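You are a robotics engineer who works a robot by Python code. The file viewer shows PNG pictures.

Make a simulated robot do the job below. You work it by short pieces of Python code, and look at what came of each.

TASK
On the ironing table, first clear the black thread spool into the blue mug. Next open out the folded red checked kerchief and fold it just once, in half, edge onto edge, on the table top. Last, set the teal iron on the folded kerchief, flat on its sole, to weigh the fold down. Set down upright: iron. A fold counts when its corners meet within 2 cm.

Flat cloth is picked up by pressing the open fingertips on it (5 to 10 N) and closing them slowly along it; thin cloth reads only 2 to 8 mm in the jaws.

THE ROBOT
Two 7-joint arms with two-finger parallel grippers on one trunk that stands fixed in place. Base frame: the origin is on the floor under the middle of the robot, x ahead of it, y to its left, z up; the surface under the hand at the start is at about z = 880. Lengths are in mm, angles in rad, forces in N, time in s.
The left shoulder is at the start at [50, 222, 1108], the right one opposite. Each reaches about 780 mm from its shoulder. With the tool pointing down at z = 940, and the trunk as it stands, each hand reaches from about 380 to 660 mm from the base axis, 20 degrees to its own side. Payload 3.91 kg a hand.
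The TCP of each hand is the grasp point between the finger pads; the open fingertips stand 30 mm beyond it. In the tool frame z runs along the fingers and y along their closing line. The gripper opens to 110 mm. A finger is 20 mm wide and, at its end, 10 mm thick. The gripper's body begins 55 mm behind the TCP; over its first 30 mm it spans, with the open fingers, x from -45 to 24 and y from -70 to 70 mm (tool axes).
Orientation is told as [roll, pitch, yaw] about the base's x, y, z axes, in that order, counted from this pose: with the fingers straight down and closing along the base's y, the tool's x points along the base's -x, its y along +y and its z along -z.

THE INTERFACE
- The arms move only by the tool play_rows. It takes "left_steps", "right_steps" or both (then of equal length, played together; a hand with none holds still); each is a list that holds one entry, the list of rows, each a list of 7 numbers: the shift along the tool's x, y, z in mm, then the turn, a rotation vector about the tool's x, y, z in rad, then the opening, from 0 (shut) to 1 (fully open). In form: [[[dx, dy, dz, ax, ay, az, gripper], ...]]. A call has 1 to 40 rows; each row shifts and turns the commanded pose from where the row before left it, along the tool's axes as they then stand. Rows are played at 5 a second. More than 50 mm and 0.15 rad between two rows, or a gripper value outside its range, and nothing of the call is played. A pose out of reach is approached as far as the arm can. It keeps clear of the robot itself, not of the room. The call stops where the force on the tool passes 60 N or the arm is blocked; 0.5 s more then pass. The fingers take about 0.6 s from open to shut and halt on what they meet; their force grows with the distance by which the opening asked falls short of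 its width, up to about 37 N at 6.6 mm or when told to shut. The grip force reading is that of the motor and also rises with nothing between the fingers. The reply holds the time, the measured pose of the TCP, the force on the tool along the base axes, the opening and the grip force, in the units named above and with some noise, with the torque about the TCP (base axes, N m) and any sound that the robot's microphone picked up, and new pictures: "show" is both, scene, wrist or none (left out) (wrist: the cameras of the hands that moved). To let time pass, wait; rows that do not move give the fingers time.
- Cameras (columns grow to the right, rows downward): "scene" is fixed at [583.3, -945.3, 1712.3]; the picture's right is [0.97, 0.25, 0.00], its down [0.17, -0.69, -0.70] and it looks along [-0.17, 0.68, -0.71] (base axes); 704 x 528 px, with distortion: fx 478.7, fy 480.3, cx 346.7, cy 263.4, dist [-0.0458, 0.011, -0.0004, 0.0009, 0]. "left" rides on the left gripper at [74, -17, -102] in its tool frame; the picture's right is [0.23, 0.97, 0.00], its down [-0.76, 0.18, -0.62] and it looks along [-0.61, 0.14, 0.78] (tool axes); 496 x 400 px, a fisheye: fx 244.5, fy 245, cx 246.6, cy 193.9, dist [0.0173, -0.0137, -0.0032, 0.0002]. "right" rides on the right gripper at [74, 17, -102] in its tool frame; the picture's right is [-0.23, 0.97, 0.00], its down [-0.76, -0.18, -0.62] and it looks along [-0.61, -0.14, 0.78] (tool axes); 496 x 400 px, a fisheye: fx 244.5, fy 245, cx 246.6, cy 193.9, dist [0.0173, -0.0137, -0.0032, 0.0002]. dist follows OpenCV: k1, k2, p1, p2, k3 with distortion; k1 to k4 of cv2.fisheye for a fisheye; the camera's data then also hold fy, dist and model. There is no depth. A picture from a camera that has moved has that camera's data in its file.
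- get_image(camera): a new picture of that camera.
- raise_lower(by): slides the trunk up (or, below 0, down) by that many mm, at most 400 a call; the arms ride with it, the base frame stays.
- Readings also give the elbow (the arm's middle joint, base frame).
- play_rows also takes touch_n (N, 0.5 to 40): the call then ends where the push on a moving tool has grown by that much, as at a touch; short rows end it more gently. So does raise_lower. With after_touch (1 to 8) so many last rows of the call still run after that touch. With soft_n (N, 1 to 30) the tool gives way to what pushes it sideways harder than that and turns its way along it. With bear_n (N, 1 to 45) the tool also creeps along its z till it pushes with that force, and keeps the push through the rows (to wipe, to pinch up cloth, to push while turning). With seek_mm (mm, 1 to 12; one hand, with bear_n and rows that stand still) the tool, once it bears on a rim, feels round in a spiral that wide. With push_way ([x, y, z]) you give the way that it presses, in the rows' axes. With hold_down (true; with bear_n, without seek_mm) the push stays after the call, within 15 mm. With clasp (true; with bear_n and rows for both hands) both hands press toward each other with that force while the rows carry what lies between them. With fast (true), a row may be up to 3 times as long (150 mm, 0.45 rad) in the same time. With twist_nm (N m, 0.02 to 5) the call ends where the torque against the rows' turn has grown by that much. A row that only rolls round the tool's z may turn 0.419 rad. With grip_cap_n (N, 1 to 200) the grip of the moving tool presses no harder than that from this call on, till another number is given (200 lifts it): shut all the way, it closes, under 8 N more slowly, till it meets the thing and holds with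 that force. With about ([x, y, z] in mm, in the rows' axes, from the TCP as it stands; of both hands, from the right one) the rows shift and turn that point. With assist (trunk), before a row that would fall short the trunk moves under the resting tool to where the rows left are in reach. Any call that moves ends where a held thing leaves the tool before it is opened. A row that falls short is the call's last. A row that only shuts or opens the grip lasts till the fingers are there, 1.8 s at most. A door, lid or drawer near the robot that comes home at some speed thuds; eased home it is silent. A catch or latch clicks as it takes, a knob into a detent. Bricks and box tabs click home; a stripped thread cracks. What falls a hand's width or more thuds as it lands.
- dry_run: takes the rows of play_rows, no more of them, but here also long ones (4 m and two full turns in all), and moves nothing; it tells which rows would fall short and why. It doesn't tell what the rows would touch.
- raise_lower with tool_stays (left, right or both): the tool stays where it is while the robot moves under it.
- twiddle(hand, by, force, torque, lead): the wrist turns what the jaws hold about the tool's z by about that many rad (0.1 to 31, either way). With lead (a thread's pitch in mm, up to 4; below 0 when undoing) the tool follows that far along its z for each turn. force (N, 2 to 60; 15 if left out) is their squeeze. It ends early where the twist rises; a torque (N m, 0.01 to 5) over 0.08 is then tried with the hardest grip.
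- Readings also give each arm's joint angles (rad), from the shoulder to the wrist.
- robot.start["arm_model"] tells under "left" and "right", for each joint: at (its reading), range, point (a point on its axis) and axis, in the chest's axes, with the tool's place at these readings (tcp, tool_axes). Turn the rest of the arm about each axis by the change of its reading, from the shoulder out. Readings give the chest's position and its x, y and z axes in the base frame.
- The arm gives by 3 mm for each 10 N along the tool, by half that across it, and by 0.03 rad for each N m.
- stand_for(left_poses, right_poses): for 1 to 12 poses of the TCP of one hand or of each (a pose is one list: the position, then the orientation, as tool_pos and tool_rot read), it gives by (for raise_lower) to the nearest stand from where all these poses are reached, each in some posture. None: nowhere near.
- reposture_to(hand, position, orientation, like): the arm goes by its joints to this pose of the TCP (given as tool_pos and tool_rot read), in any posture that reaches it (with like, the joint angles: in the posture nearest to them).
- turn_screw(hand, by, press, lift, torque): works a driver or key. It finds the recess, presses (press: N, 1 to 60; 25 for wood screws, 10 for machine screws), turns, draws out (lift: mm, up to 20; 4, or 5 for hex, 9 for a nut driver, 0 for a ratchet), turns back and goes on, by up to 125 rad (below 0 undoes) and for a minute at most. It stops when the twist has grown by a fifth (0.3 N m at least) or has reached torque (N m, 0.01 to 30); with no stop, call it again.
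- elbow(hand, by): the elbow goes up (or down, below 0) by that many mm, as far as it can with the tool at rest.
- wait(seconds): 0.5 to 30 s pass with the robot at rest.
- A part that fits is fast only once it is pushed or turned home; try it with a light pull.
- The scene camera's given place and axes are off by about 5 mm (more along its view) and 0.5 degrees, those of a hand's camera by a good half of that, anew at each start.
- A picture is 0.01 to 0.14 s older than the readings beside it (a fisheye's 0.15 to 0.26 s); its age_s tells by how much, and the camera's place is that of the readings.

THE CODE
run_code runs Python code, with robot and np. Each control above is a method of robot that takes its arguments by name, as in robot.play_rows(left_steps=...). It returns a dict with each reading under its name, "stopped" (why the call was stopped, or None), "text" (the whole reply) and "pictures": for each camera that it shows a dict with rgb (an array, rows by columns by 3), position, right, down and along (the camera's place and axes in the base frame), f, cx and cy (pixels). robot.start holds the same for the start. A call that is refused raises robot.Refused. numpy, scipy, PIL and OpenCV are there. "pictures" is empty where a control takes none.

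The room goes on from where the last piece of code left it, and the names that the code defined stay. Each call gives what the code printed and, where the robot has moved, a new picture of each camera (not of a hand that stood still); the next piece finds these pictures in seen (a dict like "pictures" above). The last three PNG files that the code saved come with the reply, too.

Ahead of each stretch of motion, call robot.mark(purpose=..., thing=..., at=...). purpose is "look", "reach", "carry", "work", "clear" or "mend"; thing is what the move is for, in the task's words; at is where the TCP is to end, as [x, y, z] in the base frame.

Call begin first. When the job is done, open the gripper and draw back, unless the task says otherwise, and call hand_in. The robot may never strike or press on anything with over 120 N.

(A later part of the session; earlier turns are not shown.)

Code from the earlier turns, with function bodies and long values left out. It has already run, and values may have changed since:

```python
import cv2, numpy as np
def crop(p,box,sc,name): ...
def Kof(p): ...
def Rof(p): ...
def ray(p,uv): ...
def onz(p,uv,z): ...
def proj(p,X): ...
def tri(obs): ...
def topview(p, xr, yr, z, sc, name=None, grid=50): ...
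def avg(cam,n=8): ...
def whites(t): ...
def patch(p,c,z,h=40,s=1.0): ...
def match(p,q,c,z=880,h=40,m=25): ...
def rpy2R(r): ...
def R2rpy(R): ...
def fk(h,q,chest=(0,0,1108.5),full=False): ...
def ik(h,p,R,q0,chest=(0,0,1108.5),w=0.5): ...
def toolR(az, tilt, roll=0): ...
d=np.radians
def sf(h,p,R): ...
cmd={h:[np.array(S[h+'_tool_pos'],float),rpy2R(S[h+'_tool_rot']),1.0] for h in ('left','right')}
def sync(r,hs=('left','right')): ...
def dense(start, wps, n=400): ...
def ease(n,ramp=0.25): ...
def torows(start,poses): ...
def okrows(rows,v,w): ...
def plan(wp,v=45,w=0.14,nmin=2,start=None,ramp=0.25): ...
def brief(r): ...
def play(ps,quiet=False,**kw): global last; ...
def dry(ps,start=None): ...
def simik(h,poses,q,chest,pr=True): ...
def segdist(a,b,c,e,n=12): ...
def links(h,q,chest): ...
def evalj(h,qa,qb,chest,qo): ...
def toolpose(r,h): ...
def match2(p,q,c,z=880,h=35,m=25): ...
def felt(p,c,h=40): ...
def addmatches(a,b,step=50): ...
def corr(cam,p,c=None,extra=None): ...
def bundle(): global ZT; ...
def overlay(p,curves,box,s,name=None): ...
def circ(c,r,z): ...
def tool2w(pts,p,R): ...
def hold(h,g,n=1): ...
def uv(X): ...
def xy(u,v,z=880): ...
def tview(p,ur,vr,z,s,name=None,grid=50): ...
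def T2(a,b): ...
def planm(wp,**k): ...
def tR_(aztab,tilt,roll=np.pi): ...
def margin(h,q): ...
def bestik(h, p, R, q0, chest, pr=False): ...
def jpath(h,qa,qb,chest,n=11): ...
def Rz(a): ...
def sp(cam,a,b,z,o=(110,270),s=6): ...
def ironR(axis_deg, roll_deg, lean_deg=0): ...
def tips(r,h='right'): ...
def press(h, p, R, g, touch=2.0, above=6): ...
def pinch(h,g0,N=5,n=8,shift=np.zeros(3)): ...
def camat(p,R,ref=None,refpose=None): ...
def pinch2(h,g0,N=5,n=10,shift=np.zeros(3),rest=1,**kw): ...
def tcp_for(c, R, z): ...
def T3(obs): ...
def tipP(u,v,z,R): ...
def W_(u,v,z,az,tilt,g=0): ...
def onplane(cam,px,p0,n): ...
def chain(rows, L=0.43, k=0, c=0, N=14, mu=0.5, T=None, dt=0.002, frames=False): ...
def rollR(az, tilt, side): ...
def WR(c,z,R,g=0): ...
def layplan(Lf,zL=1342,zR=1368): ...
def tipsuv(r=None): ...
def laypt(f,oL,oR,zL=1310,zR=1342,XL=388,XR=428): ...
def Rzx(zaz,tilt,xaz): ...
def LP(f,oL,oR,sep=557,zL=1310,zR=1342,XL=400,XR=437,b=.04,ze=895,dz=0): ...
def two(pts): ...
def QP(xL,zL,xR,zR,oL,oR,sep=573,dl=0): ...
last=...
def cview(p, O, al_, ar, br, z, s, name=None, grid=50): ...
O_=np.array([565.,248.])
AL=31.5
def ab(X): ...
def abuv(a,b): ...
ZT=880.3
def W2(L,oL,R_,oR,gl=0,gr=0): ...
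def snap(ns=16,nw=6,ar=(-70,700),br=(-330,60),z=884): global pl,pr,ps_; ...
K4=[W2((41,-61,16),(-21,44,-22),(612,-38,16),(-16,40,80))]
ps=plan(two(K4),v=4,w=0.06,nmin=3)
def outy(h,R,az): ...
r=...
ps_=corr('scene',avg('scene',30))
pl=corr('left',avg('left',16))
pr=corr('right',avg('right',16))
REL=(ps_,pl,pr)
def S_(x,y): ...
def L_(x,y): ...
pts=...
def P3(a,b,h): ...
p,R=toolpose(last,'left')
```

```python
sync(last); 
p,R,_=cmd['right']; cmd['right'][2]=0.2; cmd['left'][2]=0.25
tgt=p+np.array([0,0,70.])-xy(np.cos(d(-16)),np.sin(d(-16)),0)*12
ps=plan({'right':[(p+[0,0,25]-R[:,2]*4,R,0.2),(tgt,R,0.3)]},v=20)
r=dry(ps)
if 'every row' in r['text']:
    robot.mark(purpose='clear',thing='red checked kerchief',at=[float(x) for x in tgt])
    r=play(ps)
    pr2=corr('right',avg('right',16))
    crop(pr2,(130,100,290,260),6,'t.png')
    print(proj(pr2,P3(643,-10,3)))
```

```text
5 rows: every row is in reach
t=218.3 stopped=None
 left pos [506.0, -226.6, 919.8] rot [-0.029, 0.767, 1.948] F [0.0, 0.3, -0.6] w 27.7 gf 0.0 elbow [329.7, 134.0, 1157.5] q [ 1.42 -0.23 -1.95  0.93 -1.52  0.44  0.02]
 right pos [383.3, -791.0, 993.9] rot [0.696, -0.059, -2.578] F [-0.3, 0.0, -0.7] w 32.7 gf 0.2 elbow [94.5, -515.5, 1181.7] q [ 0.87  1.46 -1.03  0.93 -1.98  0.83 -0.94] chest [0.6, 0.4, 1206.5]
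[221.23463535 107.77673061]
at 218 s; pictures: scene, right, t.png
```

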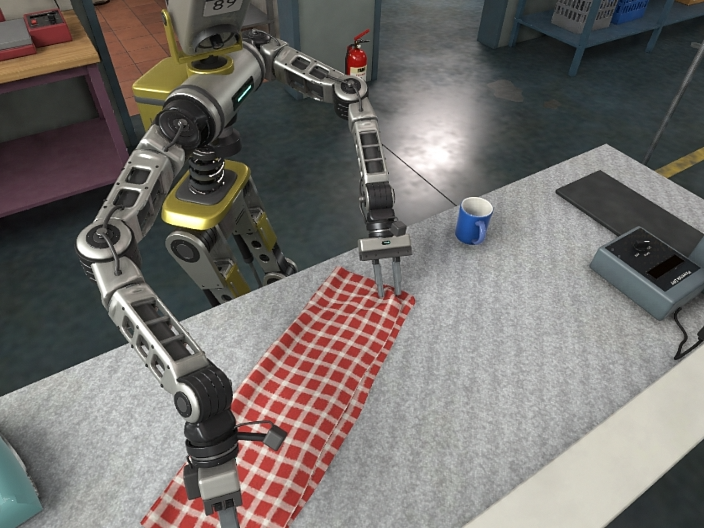

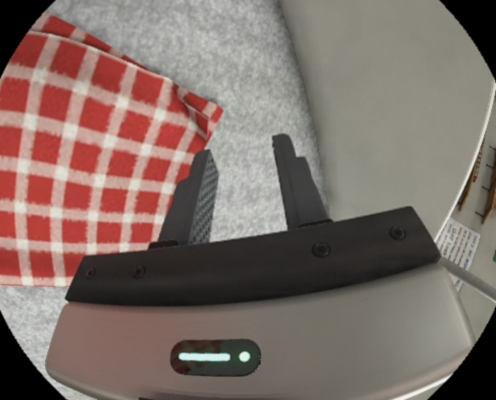

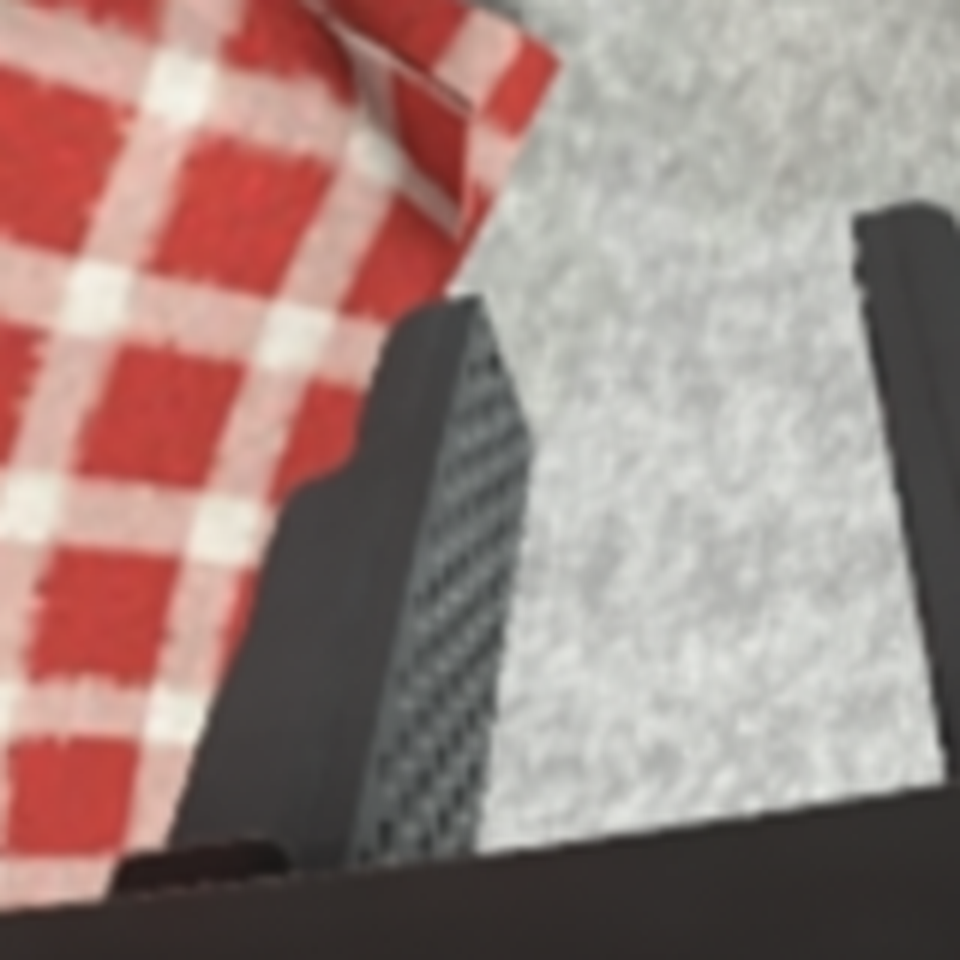

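```python
pr=REL[2]
def R1(x,y): return (x/7+160-.5,y/7+60-.5)
def R2(x,y): return (x/6+130-.5,y/6+100-.5)
for k,(s1,l1) in {'top tip':((678,612),(472,108)),'low tip':((727,485),(561,62)),'T13S19':((470,655),(372,150)),'T13 edge':((605,765),(460,228)),'T13S18':((165,555),(178,88)),'hemS19':((470,480),(365,45)),'T12S18':((35,900),(98,298))}.items():
    X,res=tri([(pr,R1(*s1)),(pr2,R2(*l1))]); print(k,np.round(ab(X),1),'h %.1f'%(X[2]-ZT),np.round(res,1))
crop(pr2,(150,65,240,155),11,'t.png')
```

```text
top tip [611.1 -26. ] h 37.7 [0. 0.]
low tip [646.  -10.7] h 2.9 [0.2 0.2]
T13S19 [613.2 -36.1] h 14.7 [0.2 0.2]
T13 edge [630.2 -41.3] h 18.5 [0.3 0.3]
T13S18 [584.3 -37.8] h 9.3 [0.2 0.2]
hemS19 [605.5 -22.7] h 14.6 [0.2 0.2]
T12S18 [585.4 -68.5] h 7.4 [0.3 0.3]
at 218 s; pictures: t.png
```

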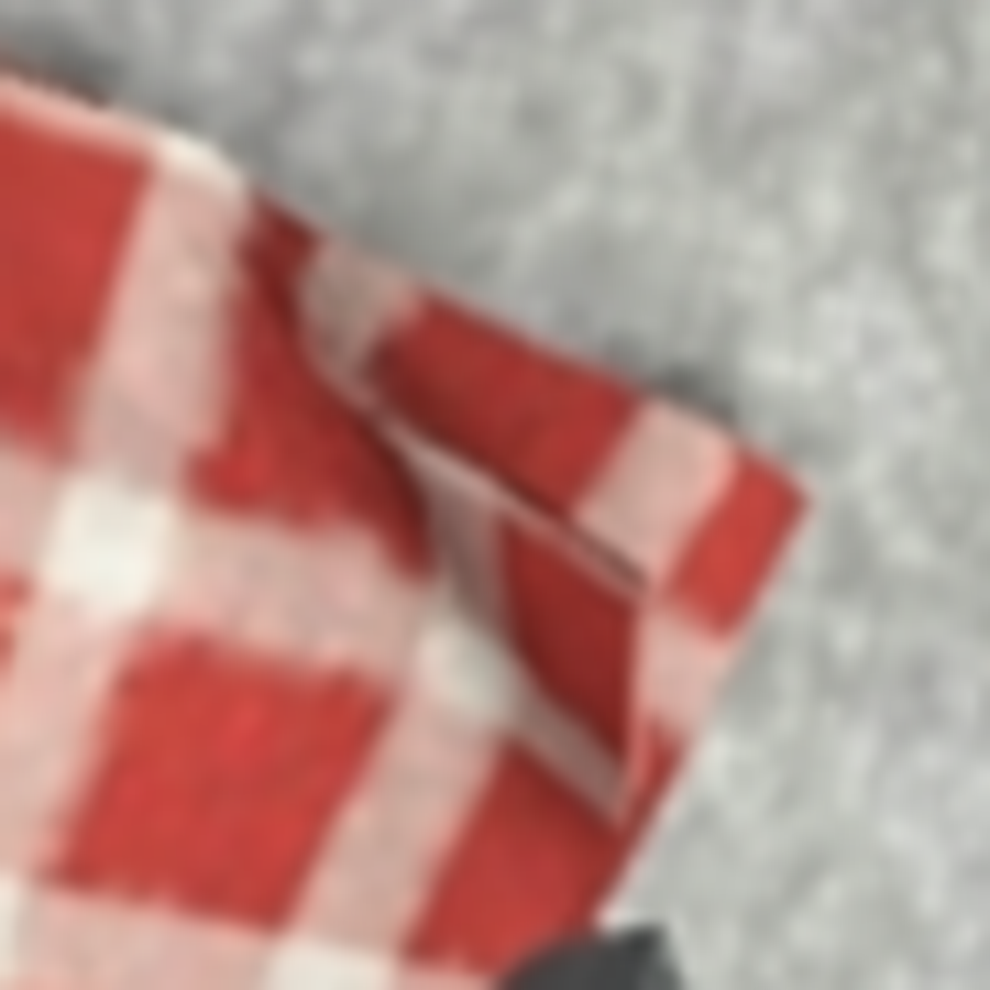

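```python
sync(last,['right'])
def WH(a,b,h,o,g=0): return WR(abuv(a,b),ZT+h,Rzx(*o),g)
wp=[WH(594,-54,55,(-15,40,78),0.05),WH(592,-55,24,(-15,42,76),0),WH(604,-44,13.5,(-15,43,75),0),WH(620,-30,13,(-15,45,75),0),WH(635,-17,13,(-15,47,75),0)]
ps=plan({'right':wp},v=12,w=0.06); print(len(ps['right']))
r=dry(ps)
if 'every row' in r['text']:
    robot.mark(purpose='work',thing='red checked kerchief: stroke the right corner flat',at=[float(x) for x in wp[-1][0]])
    r=play(ps); print([np.round(ab(t),1) for t in tipsuv()])
    p,R,_=cmd['right']
    r=play({'right':[(p-[0,0,k],R,0) for k in (1.5,3,4.5,6,7.5,9)]},touch_n=2.5); print([np.round(ab(t),1) for t in tipsuv()])
    pr3=corr('right',avg('right',10))
    crop(pr3,(160,60,300,210),7,'t.png')
```

```text
16
16 rows: every row is in reach
t=221.8 stopped=None
 left pos [506.1, -226.6, 919.9] rot [-0.029, 0.767, 1.948] F [-0.2, 0.8, 0.1] w 27.7 gf 0.1 elbow [329.8, 133.7, 1158.1] q [ 1.41 -0.23 -1.95  0.92 -1.52  0.44  0.02]
 right pos [397.9, -820.6, 913.2] rot [0.815, -0.001, -2.617] F [-0.4, -0.1, 1.4] w 0.0 gf 28.9 elbow [150.5, -493.7, 1134.8] q [ 0.85  1.21 -1.14  0.49 -1.88  0.48 -1.01] chest [-0.7, -0.4, 1209.1]
tips [(array([537.4, 190.6]), np.float64(898.3)), (array([ 883. , -303.8]), np.float64(892.6))] sep 603.2
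[array([ 34.5, -53.5]), array([636.6, -17.2])]
t=223.4 stopped=stopped in row 5 (right hand): the force on the tool changed by as much as was asked; the commanded pose now lies on the row's line, as far along as the tool got
 left pos [506.1, -226.5, 919.8] rot [-0.029, 0.767, 1.948] F [-0.1, 0.5, -0.2] w 27.7 gf 0.1 elbow [331.3, 135.6, 1157.4] q [ 1.41 -0.23 -1.95  0.92 -1.52  0.44  0.02]
 right pos [396.1, -820.1, 910.8] rot [0.819, -0.001, -2.615] F [-0.3, -0.4, 1.8] w 0.0 gf 28.8 elbow [152.2, -493.4, 1132.9] q [ 0.85  1.19 -1.14  0.47 -1.87  0.47 -1.03] chest [-0.7, -0.3, 1209.1]
tips [(array([537.3, 190.7]), np.float64(898.2)), (array([ 881.4, -304.7]), np.float64(890.3))] sep 603.2
[array([ 34.4, -53.5]), array([636.6, -19. ])]
at 223 s; pictures: scene, right, t.png
```

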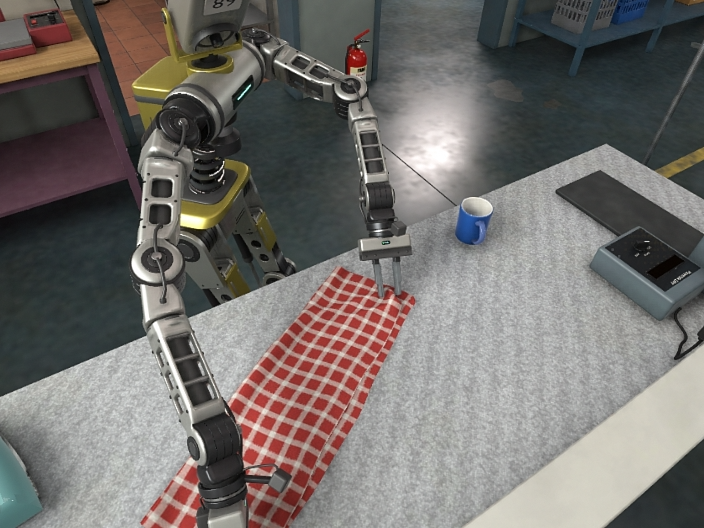

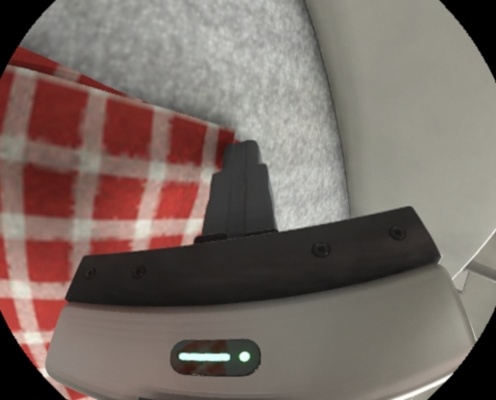

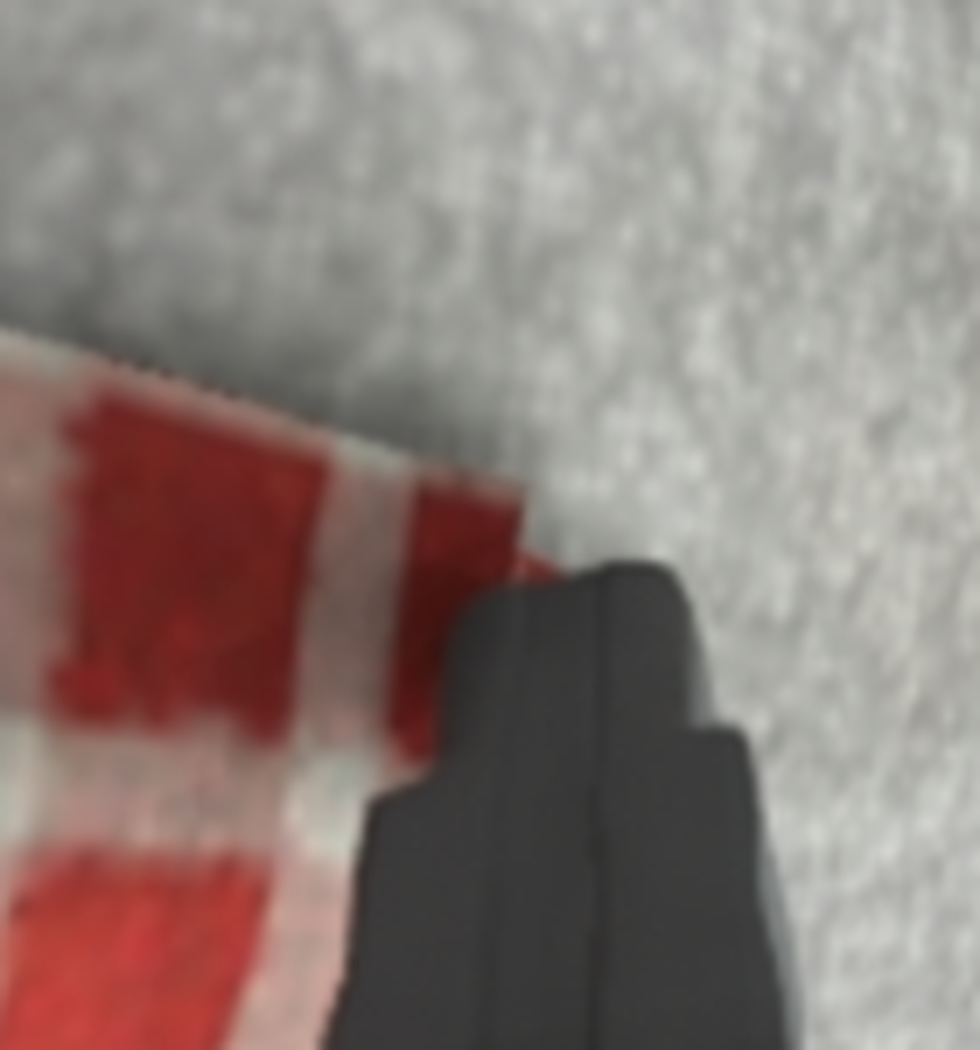

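```python
print('tip pressed',ab(onz(pr3,R1(526,490),ZT+5)),'low',ab(onz(pr3,R1(560,570),ZT+3)))
sync(last,['right']); cmd['right'][2]=0
wp=[WH(634,-21,35,(-15,46,75),0),WH(622,-34,70,(-15,44,75),0)]
ps=plan({'right':wp},v=20,w=0.06)
robot.mark(purpose='clear',thing='red checked kerchief',at=[float(x) for x in wp[-1][0]])
r=play(ps)
pr4=corr('right',avg('right',16))
crop(pr4,(165,65,255,155),11,'t.png')
```

```text
tip pressed [629.5925502   -5.01574821] low [638.36508498 -10.10032641]
t=224.8 stopped=None
 left pos [506.0, -226.5, 919.8] rot [-0.029, 0.767, 1.948] F [-0.2, 0.2, 0.6] w 27.7 gf 0.0 elbow [331.3, 135.6, 1157.4] q [ 1.41 -0.23 -1.95  0.92 -1.52  0.44  0.02]
 right pos [386.1, -800.7, 970.9] rot [0.775, 0.005, -2.623] F [-0.8, 1.1, 0.4] w 0.0 gf 29.2 elbow [99.6, -514.6, 1178.6] q [ 0.88  1.44 -1.16  0.88 -1.99  0.66 -0.79] chest [-0.7, -0.3, 1209.1]
at 225 s; pictures: scene, right, t.png
```

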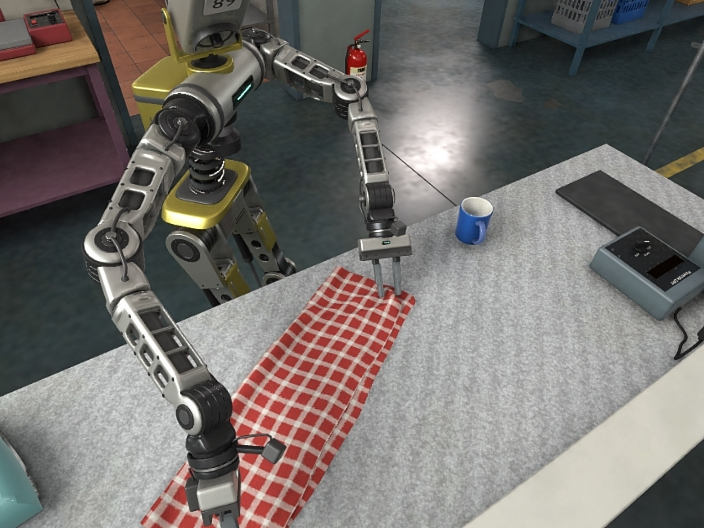

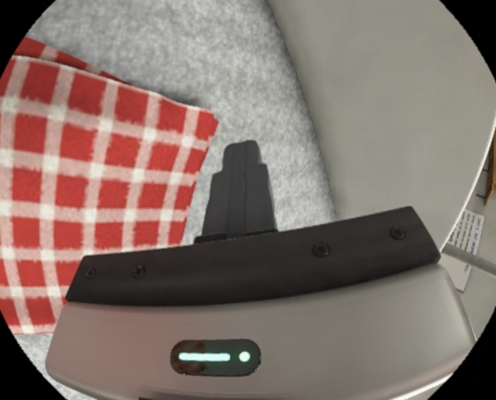

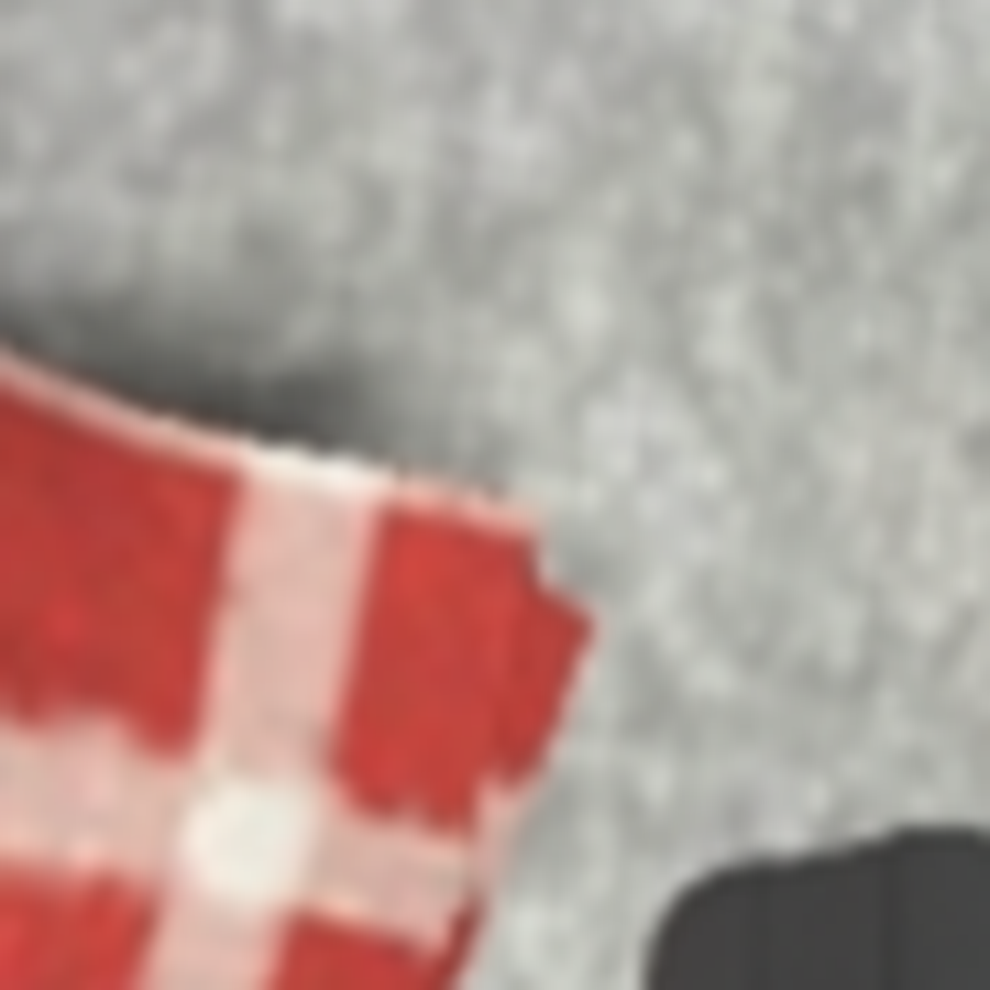

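```python
def R4(x,y): return (x/11+165-.5,y/11+65-.5)
print('low',np.round(ab(onz(pr4,R4(598,622),ZT+3)),1))
for h in (5,10,15,20,25):
    t=onz(pr4,R4(540,512),ZT+h); c=onz(pr4,R4(250,840),ZT+7); e_=onz(pr4,R4(462,890),ZT+8)
    print(h,np.round(ab(t),1),np.round(ab(c),1),'tip-cross %.1f tip-edge %.1f'%(np.linalg.norm(t-c),np.linalg.norm(t-e_)))
cview(pr4,O_,AL,(480,680),(-150,30),ZT+6,5,'t.png',grid=20);
```

```text
low [645.5 -11.5]
5 [635.3  -5.6] [618.4 -36.2] tip-cross 35.1 tip-edge 29.8
10 [631.8  -6.4] [618.4 -36.2] tip-cross 32.8 tip-edge 29.3
15 [628.3  -7.3] [618.4 -36.2] tip-cross 31.6 tip-edge 30.1
20 [624.8  -8.2] [618.4 -36.2] tip-cross 31.5 tip-edge 32.1
25 [621.3  -9.1] [618.4 -36.2] tip-cross 32.7 tip-edge 35.0
at 225 s; pictures: t.png
```

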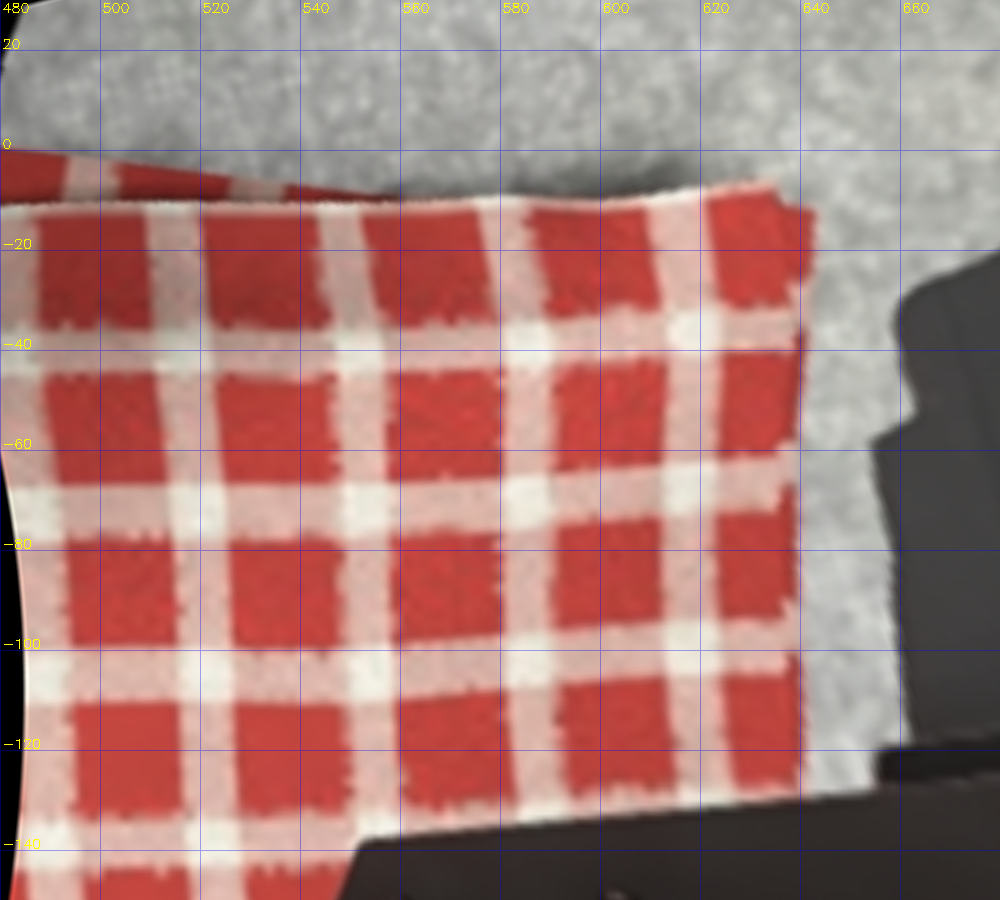

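```python
sync(last,['left']); cmd['left'][2]=0.25
oL=(-21,44,-22)
fw=np.array([0.79,0.61]); ow=np.array([-0.6,0.8])
c0=np.array([34.4,-53.5])+9*fw
c1=c0+8*ow
ps={'left':[WH(*(np.array([34.4,-53.5])+4.5*fw),16.5,oL,0.25),WH(*c0,14.2,oL,0.25),WH(*c0,14.2,oL,0.25)]}
for k in (0.25,0.5,0.75,1): ps['left']+=[WH(*(c0+(c1-c0)*k),14.2,oL,0.25*(1-k))]
ps['left']+=[WH(*c1,14.2,oL,0)]
r=dry(ps)
if 'every row' in r['text']:
    robot.mark(purpose='mend',thing='red checked kerchief: tucked left corner',at=[float(x) for x in ps['left'][-1][0]])
    r=play(ps,grip_cap_n=200); print([np.round(ab(t),1) for t in tipsuv()])
    if r['left_width']>1.0 and r['left_width']<4.2:
        wp=[WH(*(c1-3*ow),30,oL,0),WH(*(c1-12*ow),48,oL,0)]
        r=play(plan({'left':wp},v=12)); print([np.round(ab(t),1) for t in tipsuv()])
def zl(n=16):
    global ps_,pl
    ps_=corr('scene',avg('scene',n)); pl=corr('left',avg('left',10))
    crop(ps_,(345,258,430,333),12,'s.png'); crop(pl,(140,55,340,255),5,'w.png')
zl()
```

```text
8 rows: every row is in reach
t=226.5 stopped=None
 left pos [518.8, -231.8, 915.7] rot [-0.027, 0.768, 1.954] F [-0.1, -0.7, 0.1] w 2.2 gf 37.5 elbow [323.3, 124.5, 1146.6] q [ 1.36 -0.27 -1.9   0.81 -1.46  0.47 -0.12]
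 right pos [386.2, -800.8, 970.5] rot [0.775, 0.005, -2.623] F [0.2, -1.1, 0.2] w 0.0 gf 29.0 elbow [99.6, -514.6, 1178.6] q [ 0.88  1.44 -1.16  0.88 -1.99  0.66 -0.8 ] chest [-0.7, -0.4, 1209.1]
tips [(array([550.1, 196. ]), np.float64(894.1)), (array([ 859.9, -297.9]), np.float64(949.1))] sep 585.6
[array([ 36.5, -39.9]), array([619.5, -33.8])]
t=227.6 stopped=None
 left pos [507.4, -235.8, 948.6] rot [-0.026, 0.767, 1.954] F [-0.3, -0.5, 0.4] w 2.2 gf 37.2 elbow [331.2, 131.2, 1173.9] q [ 1.47 -0.25 -1.92  0.94 -1.51  0.48  0.05]
 right pos [386.1, -800.9, 970.5] rot [0.775, 0.005, -2.623] F [0.9, 0.0, -0.9] w 0.0 gf 28.9 elbow [99.6, -514.6, 1178.6] q [ 0.88  1.44 -1.16  0.88 -1.99  0.66 -0.8 ] chest [-0.8, -0.4, 1209.1]
tips [(array([544.8, 185.1]), np.float64(927.0)), (array([ 859.9, -298. ]), np.float64(949.1))] sep 577.2
[array([ 43.1, -50.1]), array([619.6, -33.9])]
at 228 s; pictures: scene, left, s.png, w.png
```

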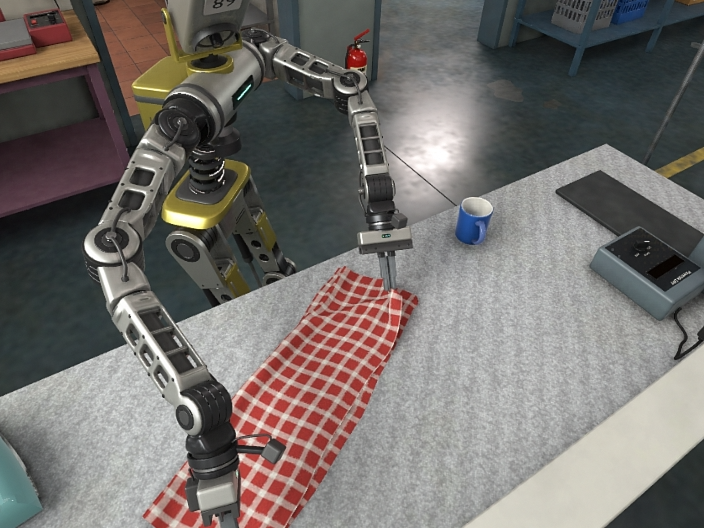

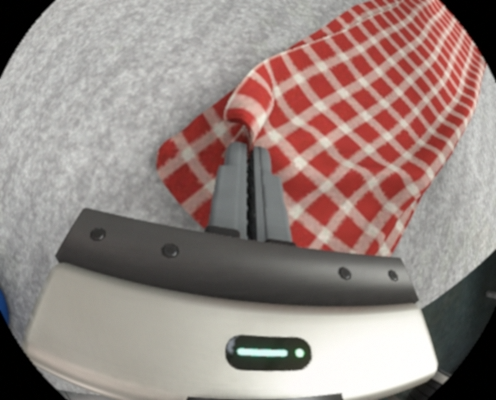

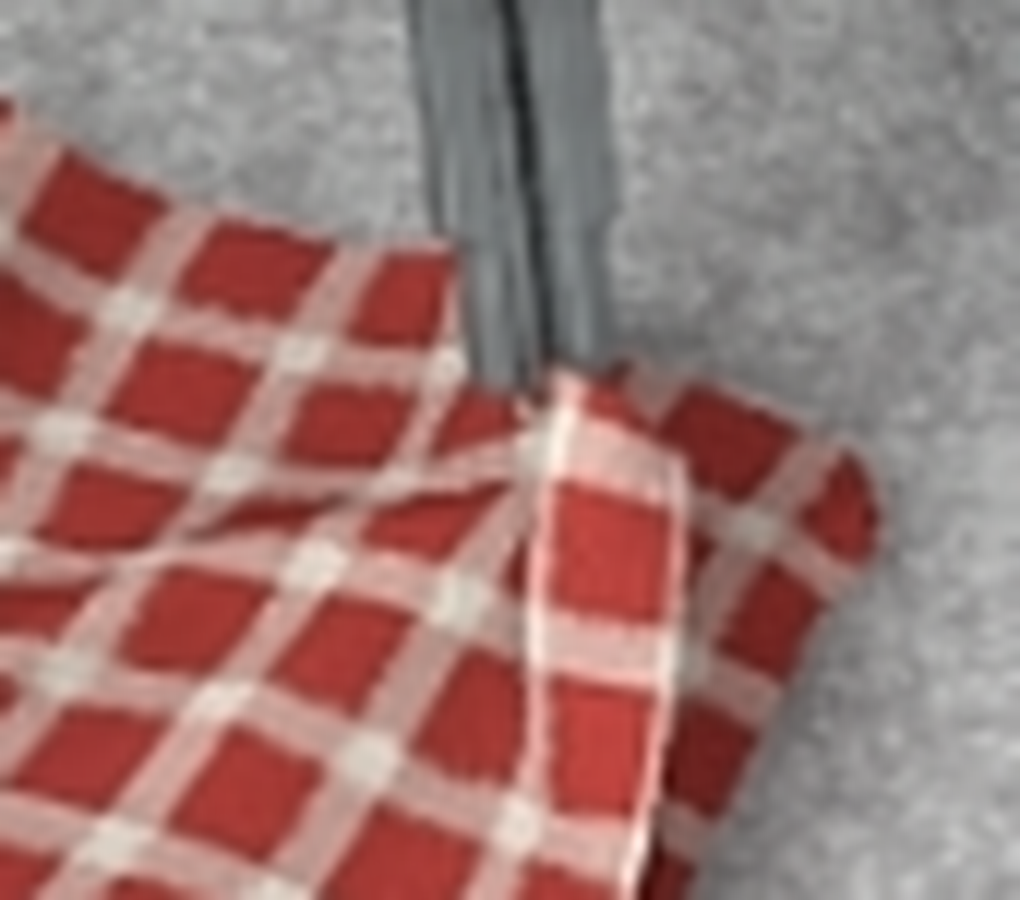

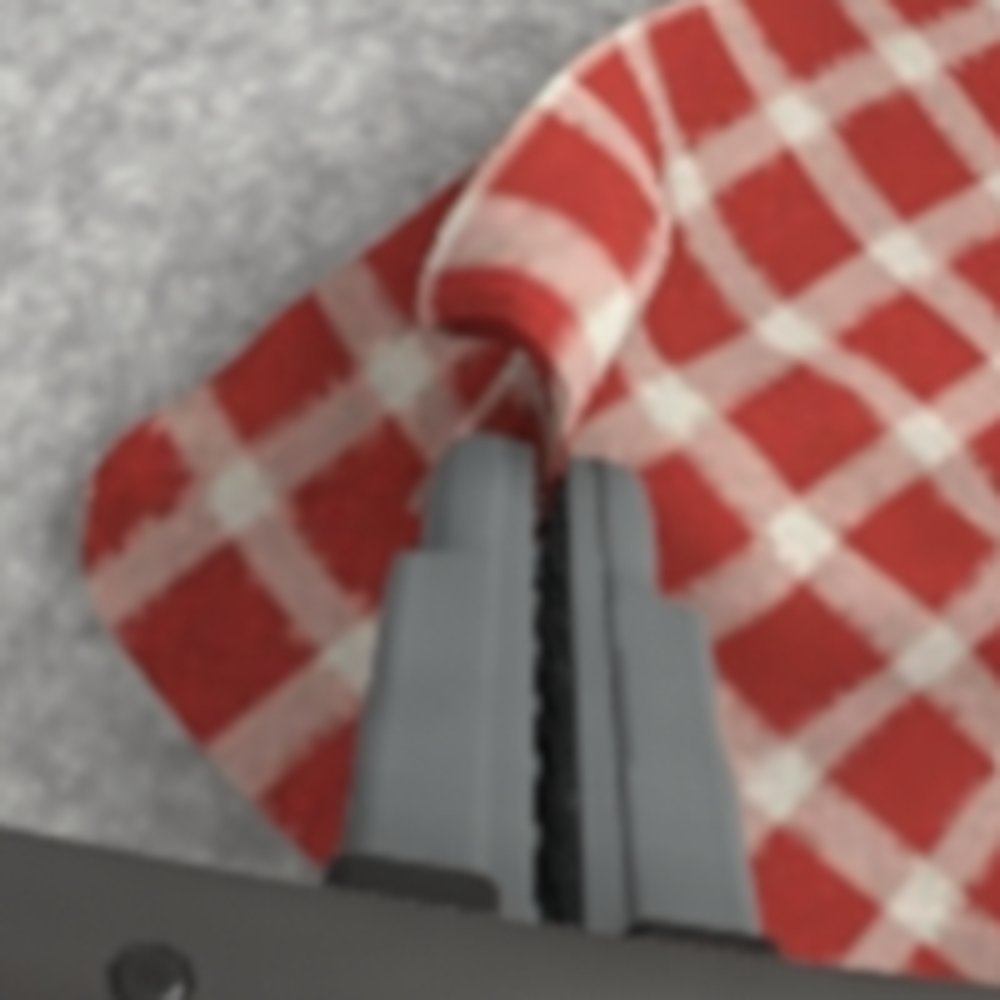

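```python
pr5=corr('right',avg('right',10))
cview(pr5,O_,AL,(480,680),(-150,30),ZT+6,4,'w.png',grid=20)
cview(ps_,O_,AL,(-70,700),(-330,60),884,1.8,'t.png')
crop(pl,(205,105,275,185),12,'s.png')
def L5(x,y): return (x/5+140-.5,y/5+55-.5)
for k,q in {'T1S1':(238,495),'T1S2':(400,370),'T2S1':(355,660),'edgeT1':(100,605),'edgeS1':(185,398),'round':(85,480)}.items(): print(k,np.round(ab(onz(pl,L5(*q),ZT+3)),1))
for h in (10,15,20,25,30): print(h,np.round(ab(onz(pl,L5(410,510),ZT+h)),1))
```

```text
T1S1 [ 21.7 -12.7]
T1S2 [ 55.3 -14.7]
T2S1 [ 17.5 -45.3]
edgeT1 [ -6.5 -10.7]
edgeS1 [26.1  5.8]
round [5.  6.7]
10 [ 39.1 -34.5]
15 [ 38.1 -35.3]
20 [ 37.2 -36. ]
25 [ 36.2 -36.8]
30 [ 35.3 -37.5]
at 228 s; pictures: w.png, t.png, s.png
```

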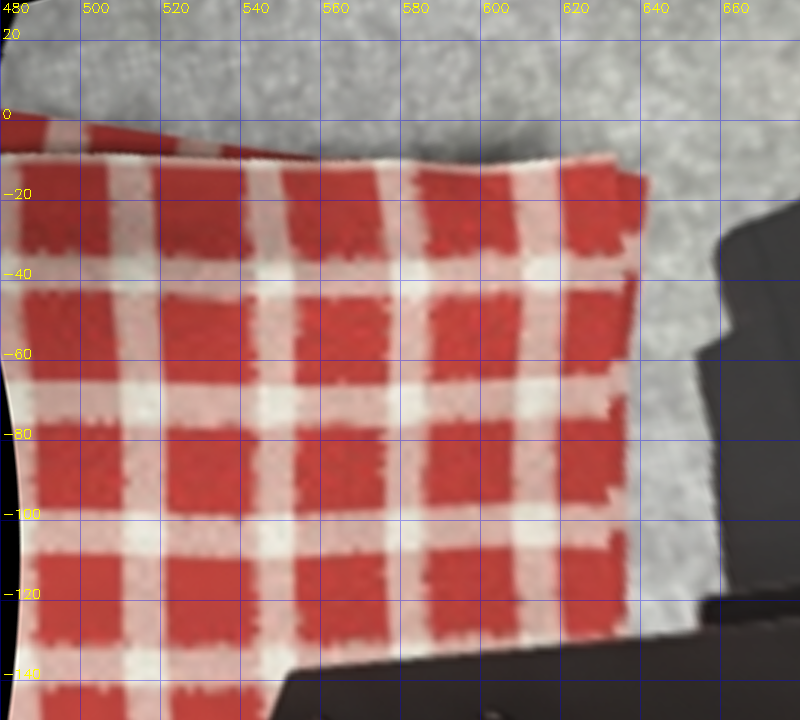

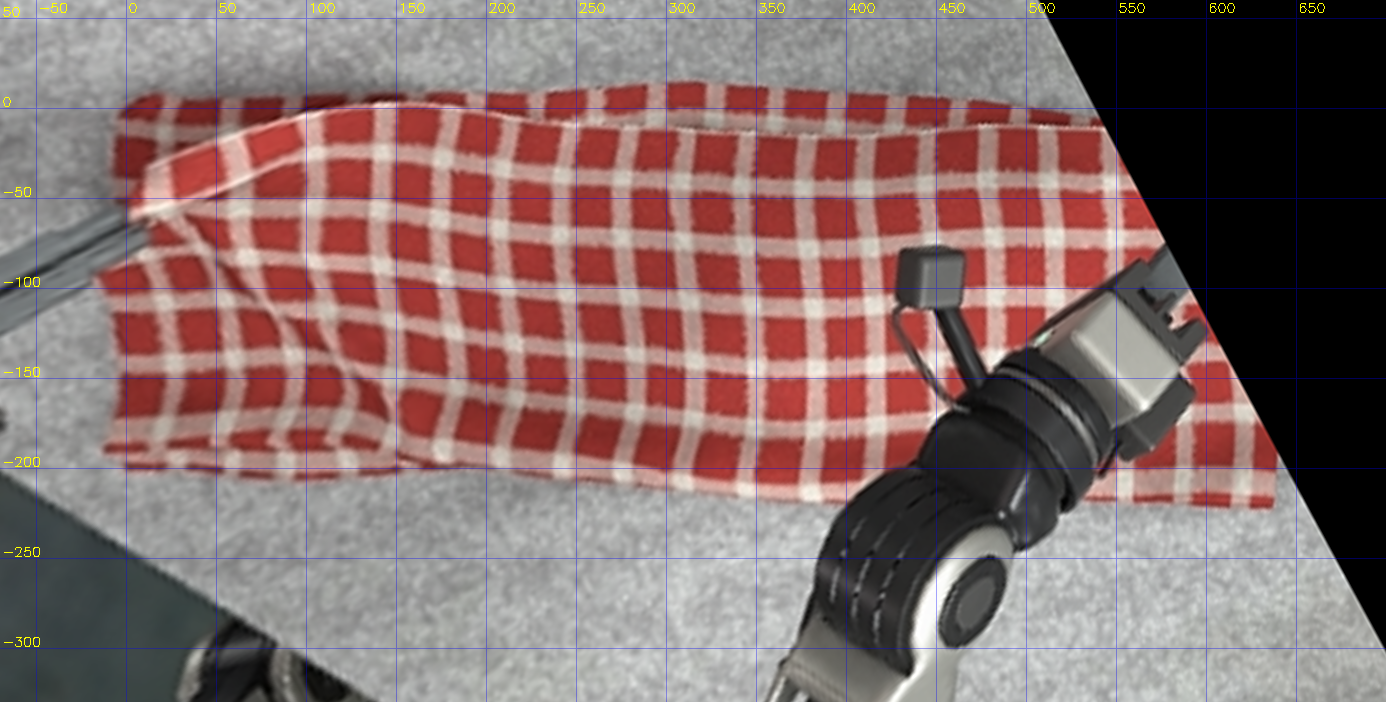

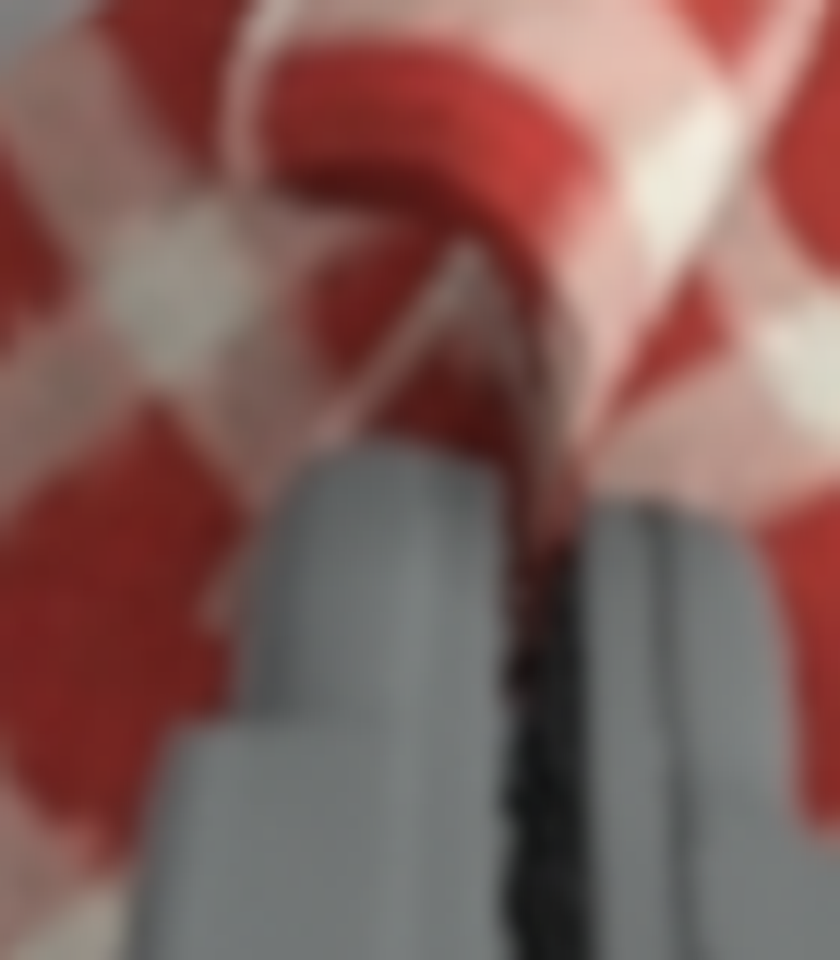

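```python
sync(last,['left']); cmd['left'][2]=0
wp=[WH(44,-51,32,oL,0),WH(46,-54,22,oL,0),WH(46,-54,15,oL,0)]
ps=plan({'left':wp},v=8)
robot.mark(purpose='mend',thing='red checked kerchief: lay the left corner out',at=[float(x) for x in wp[-1][0]])
r=play(ps); print([np.round(ab(t),1) for t in tipsuv()])
zl(); cview(pl,O_,AL,(-40,140),(-130,40),ZT+5,5,'t.png',grid=20);
```

```text
t=229.2 stopped=None
 left pos [504.9, -238.6, 918.5] rot [-0.026, 0.768, 1.953] F [0.2, -0.3, -0.1] w 2.2 gf 36.9 elbow [327.6, 123.6, 1151.9] q [ 1.4  -0.28 -1.95  0.88 -1.52  0.44  0.02]
 right pos [386.1, -800.9, 970.5] rot [0.775, 0.005, -2.623] F [1.0, -0.3, 0.6] w 0.0 gf 29.0 elbow [99.6, -514.6, 1178.6] q [ 0.88  1.44 -1.16  0.88 -1.99  0.66 -0.8 ] chest [-0.7, -0.4, 1209.1]
tips [(array([545. , 181.3]), np.float64(896.9)), (array([ 859.9, -298. ]), np.float64(949.1))] sep 575.8
[array([ 46.4, -51.9]), array([619.6, -33.9])]
at 229 s; pictures: scene, left, s.png, w.png, t.png
```

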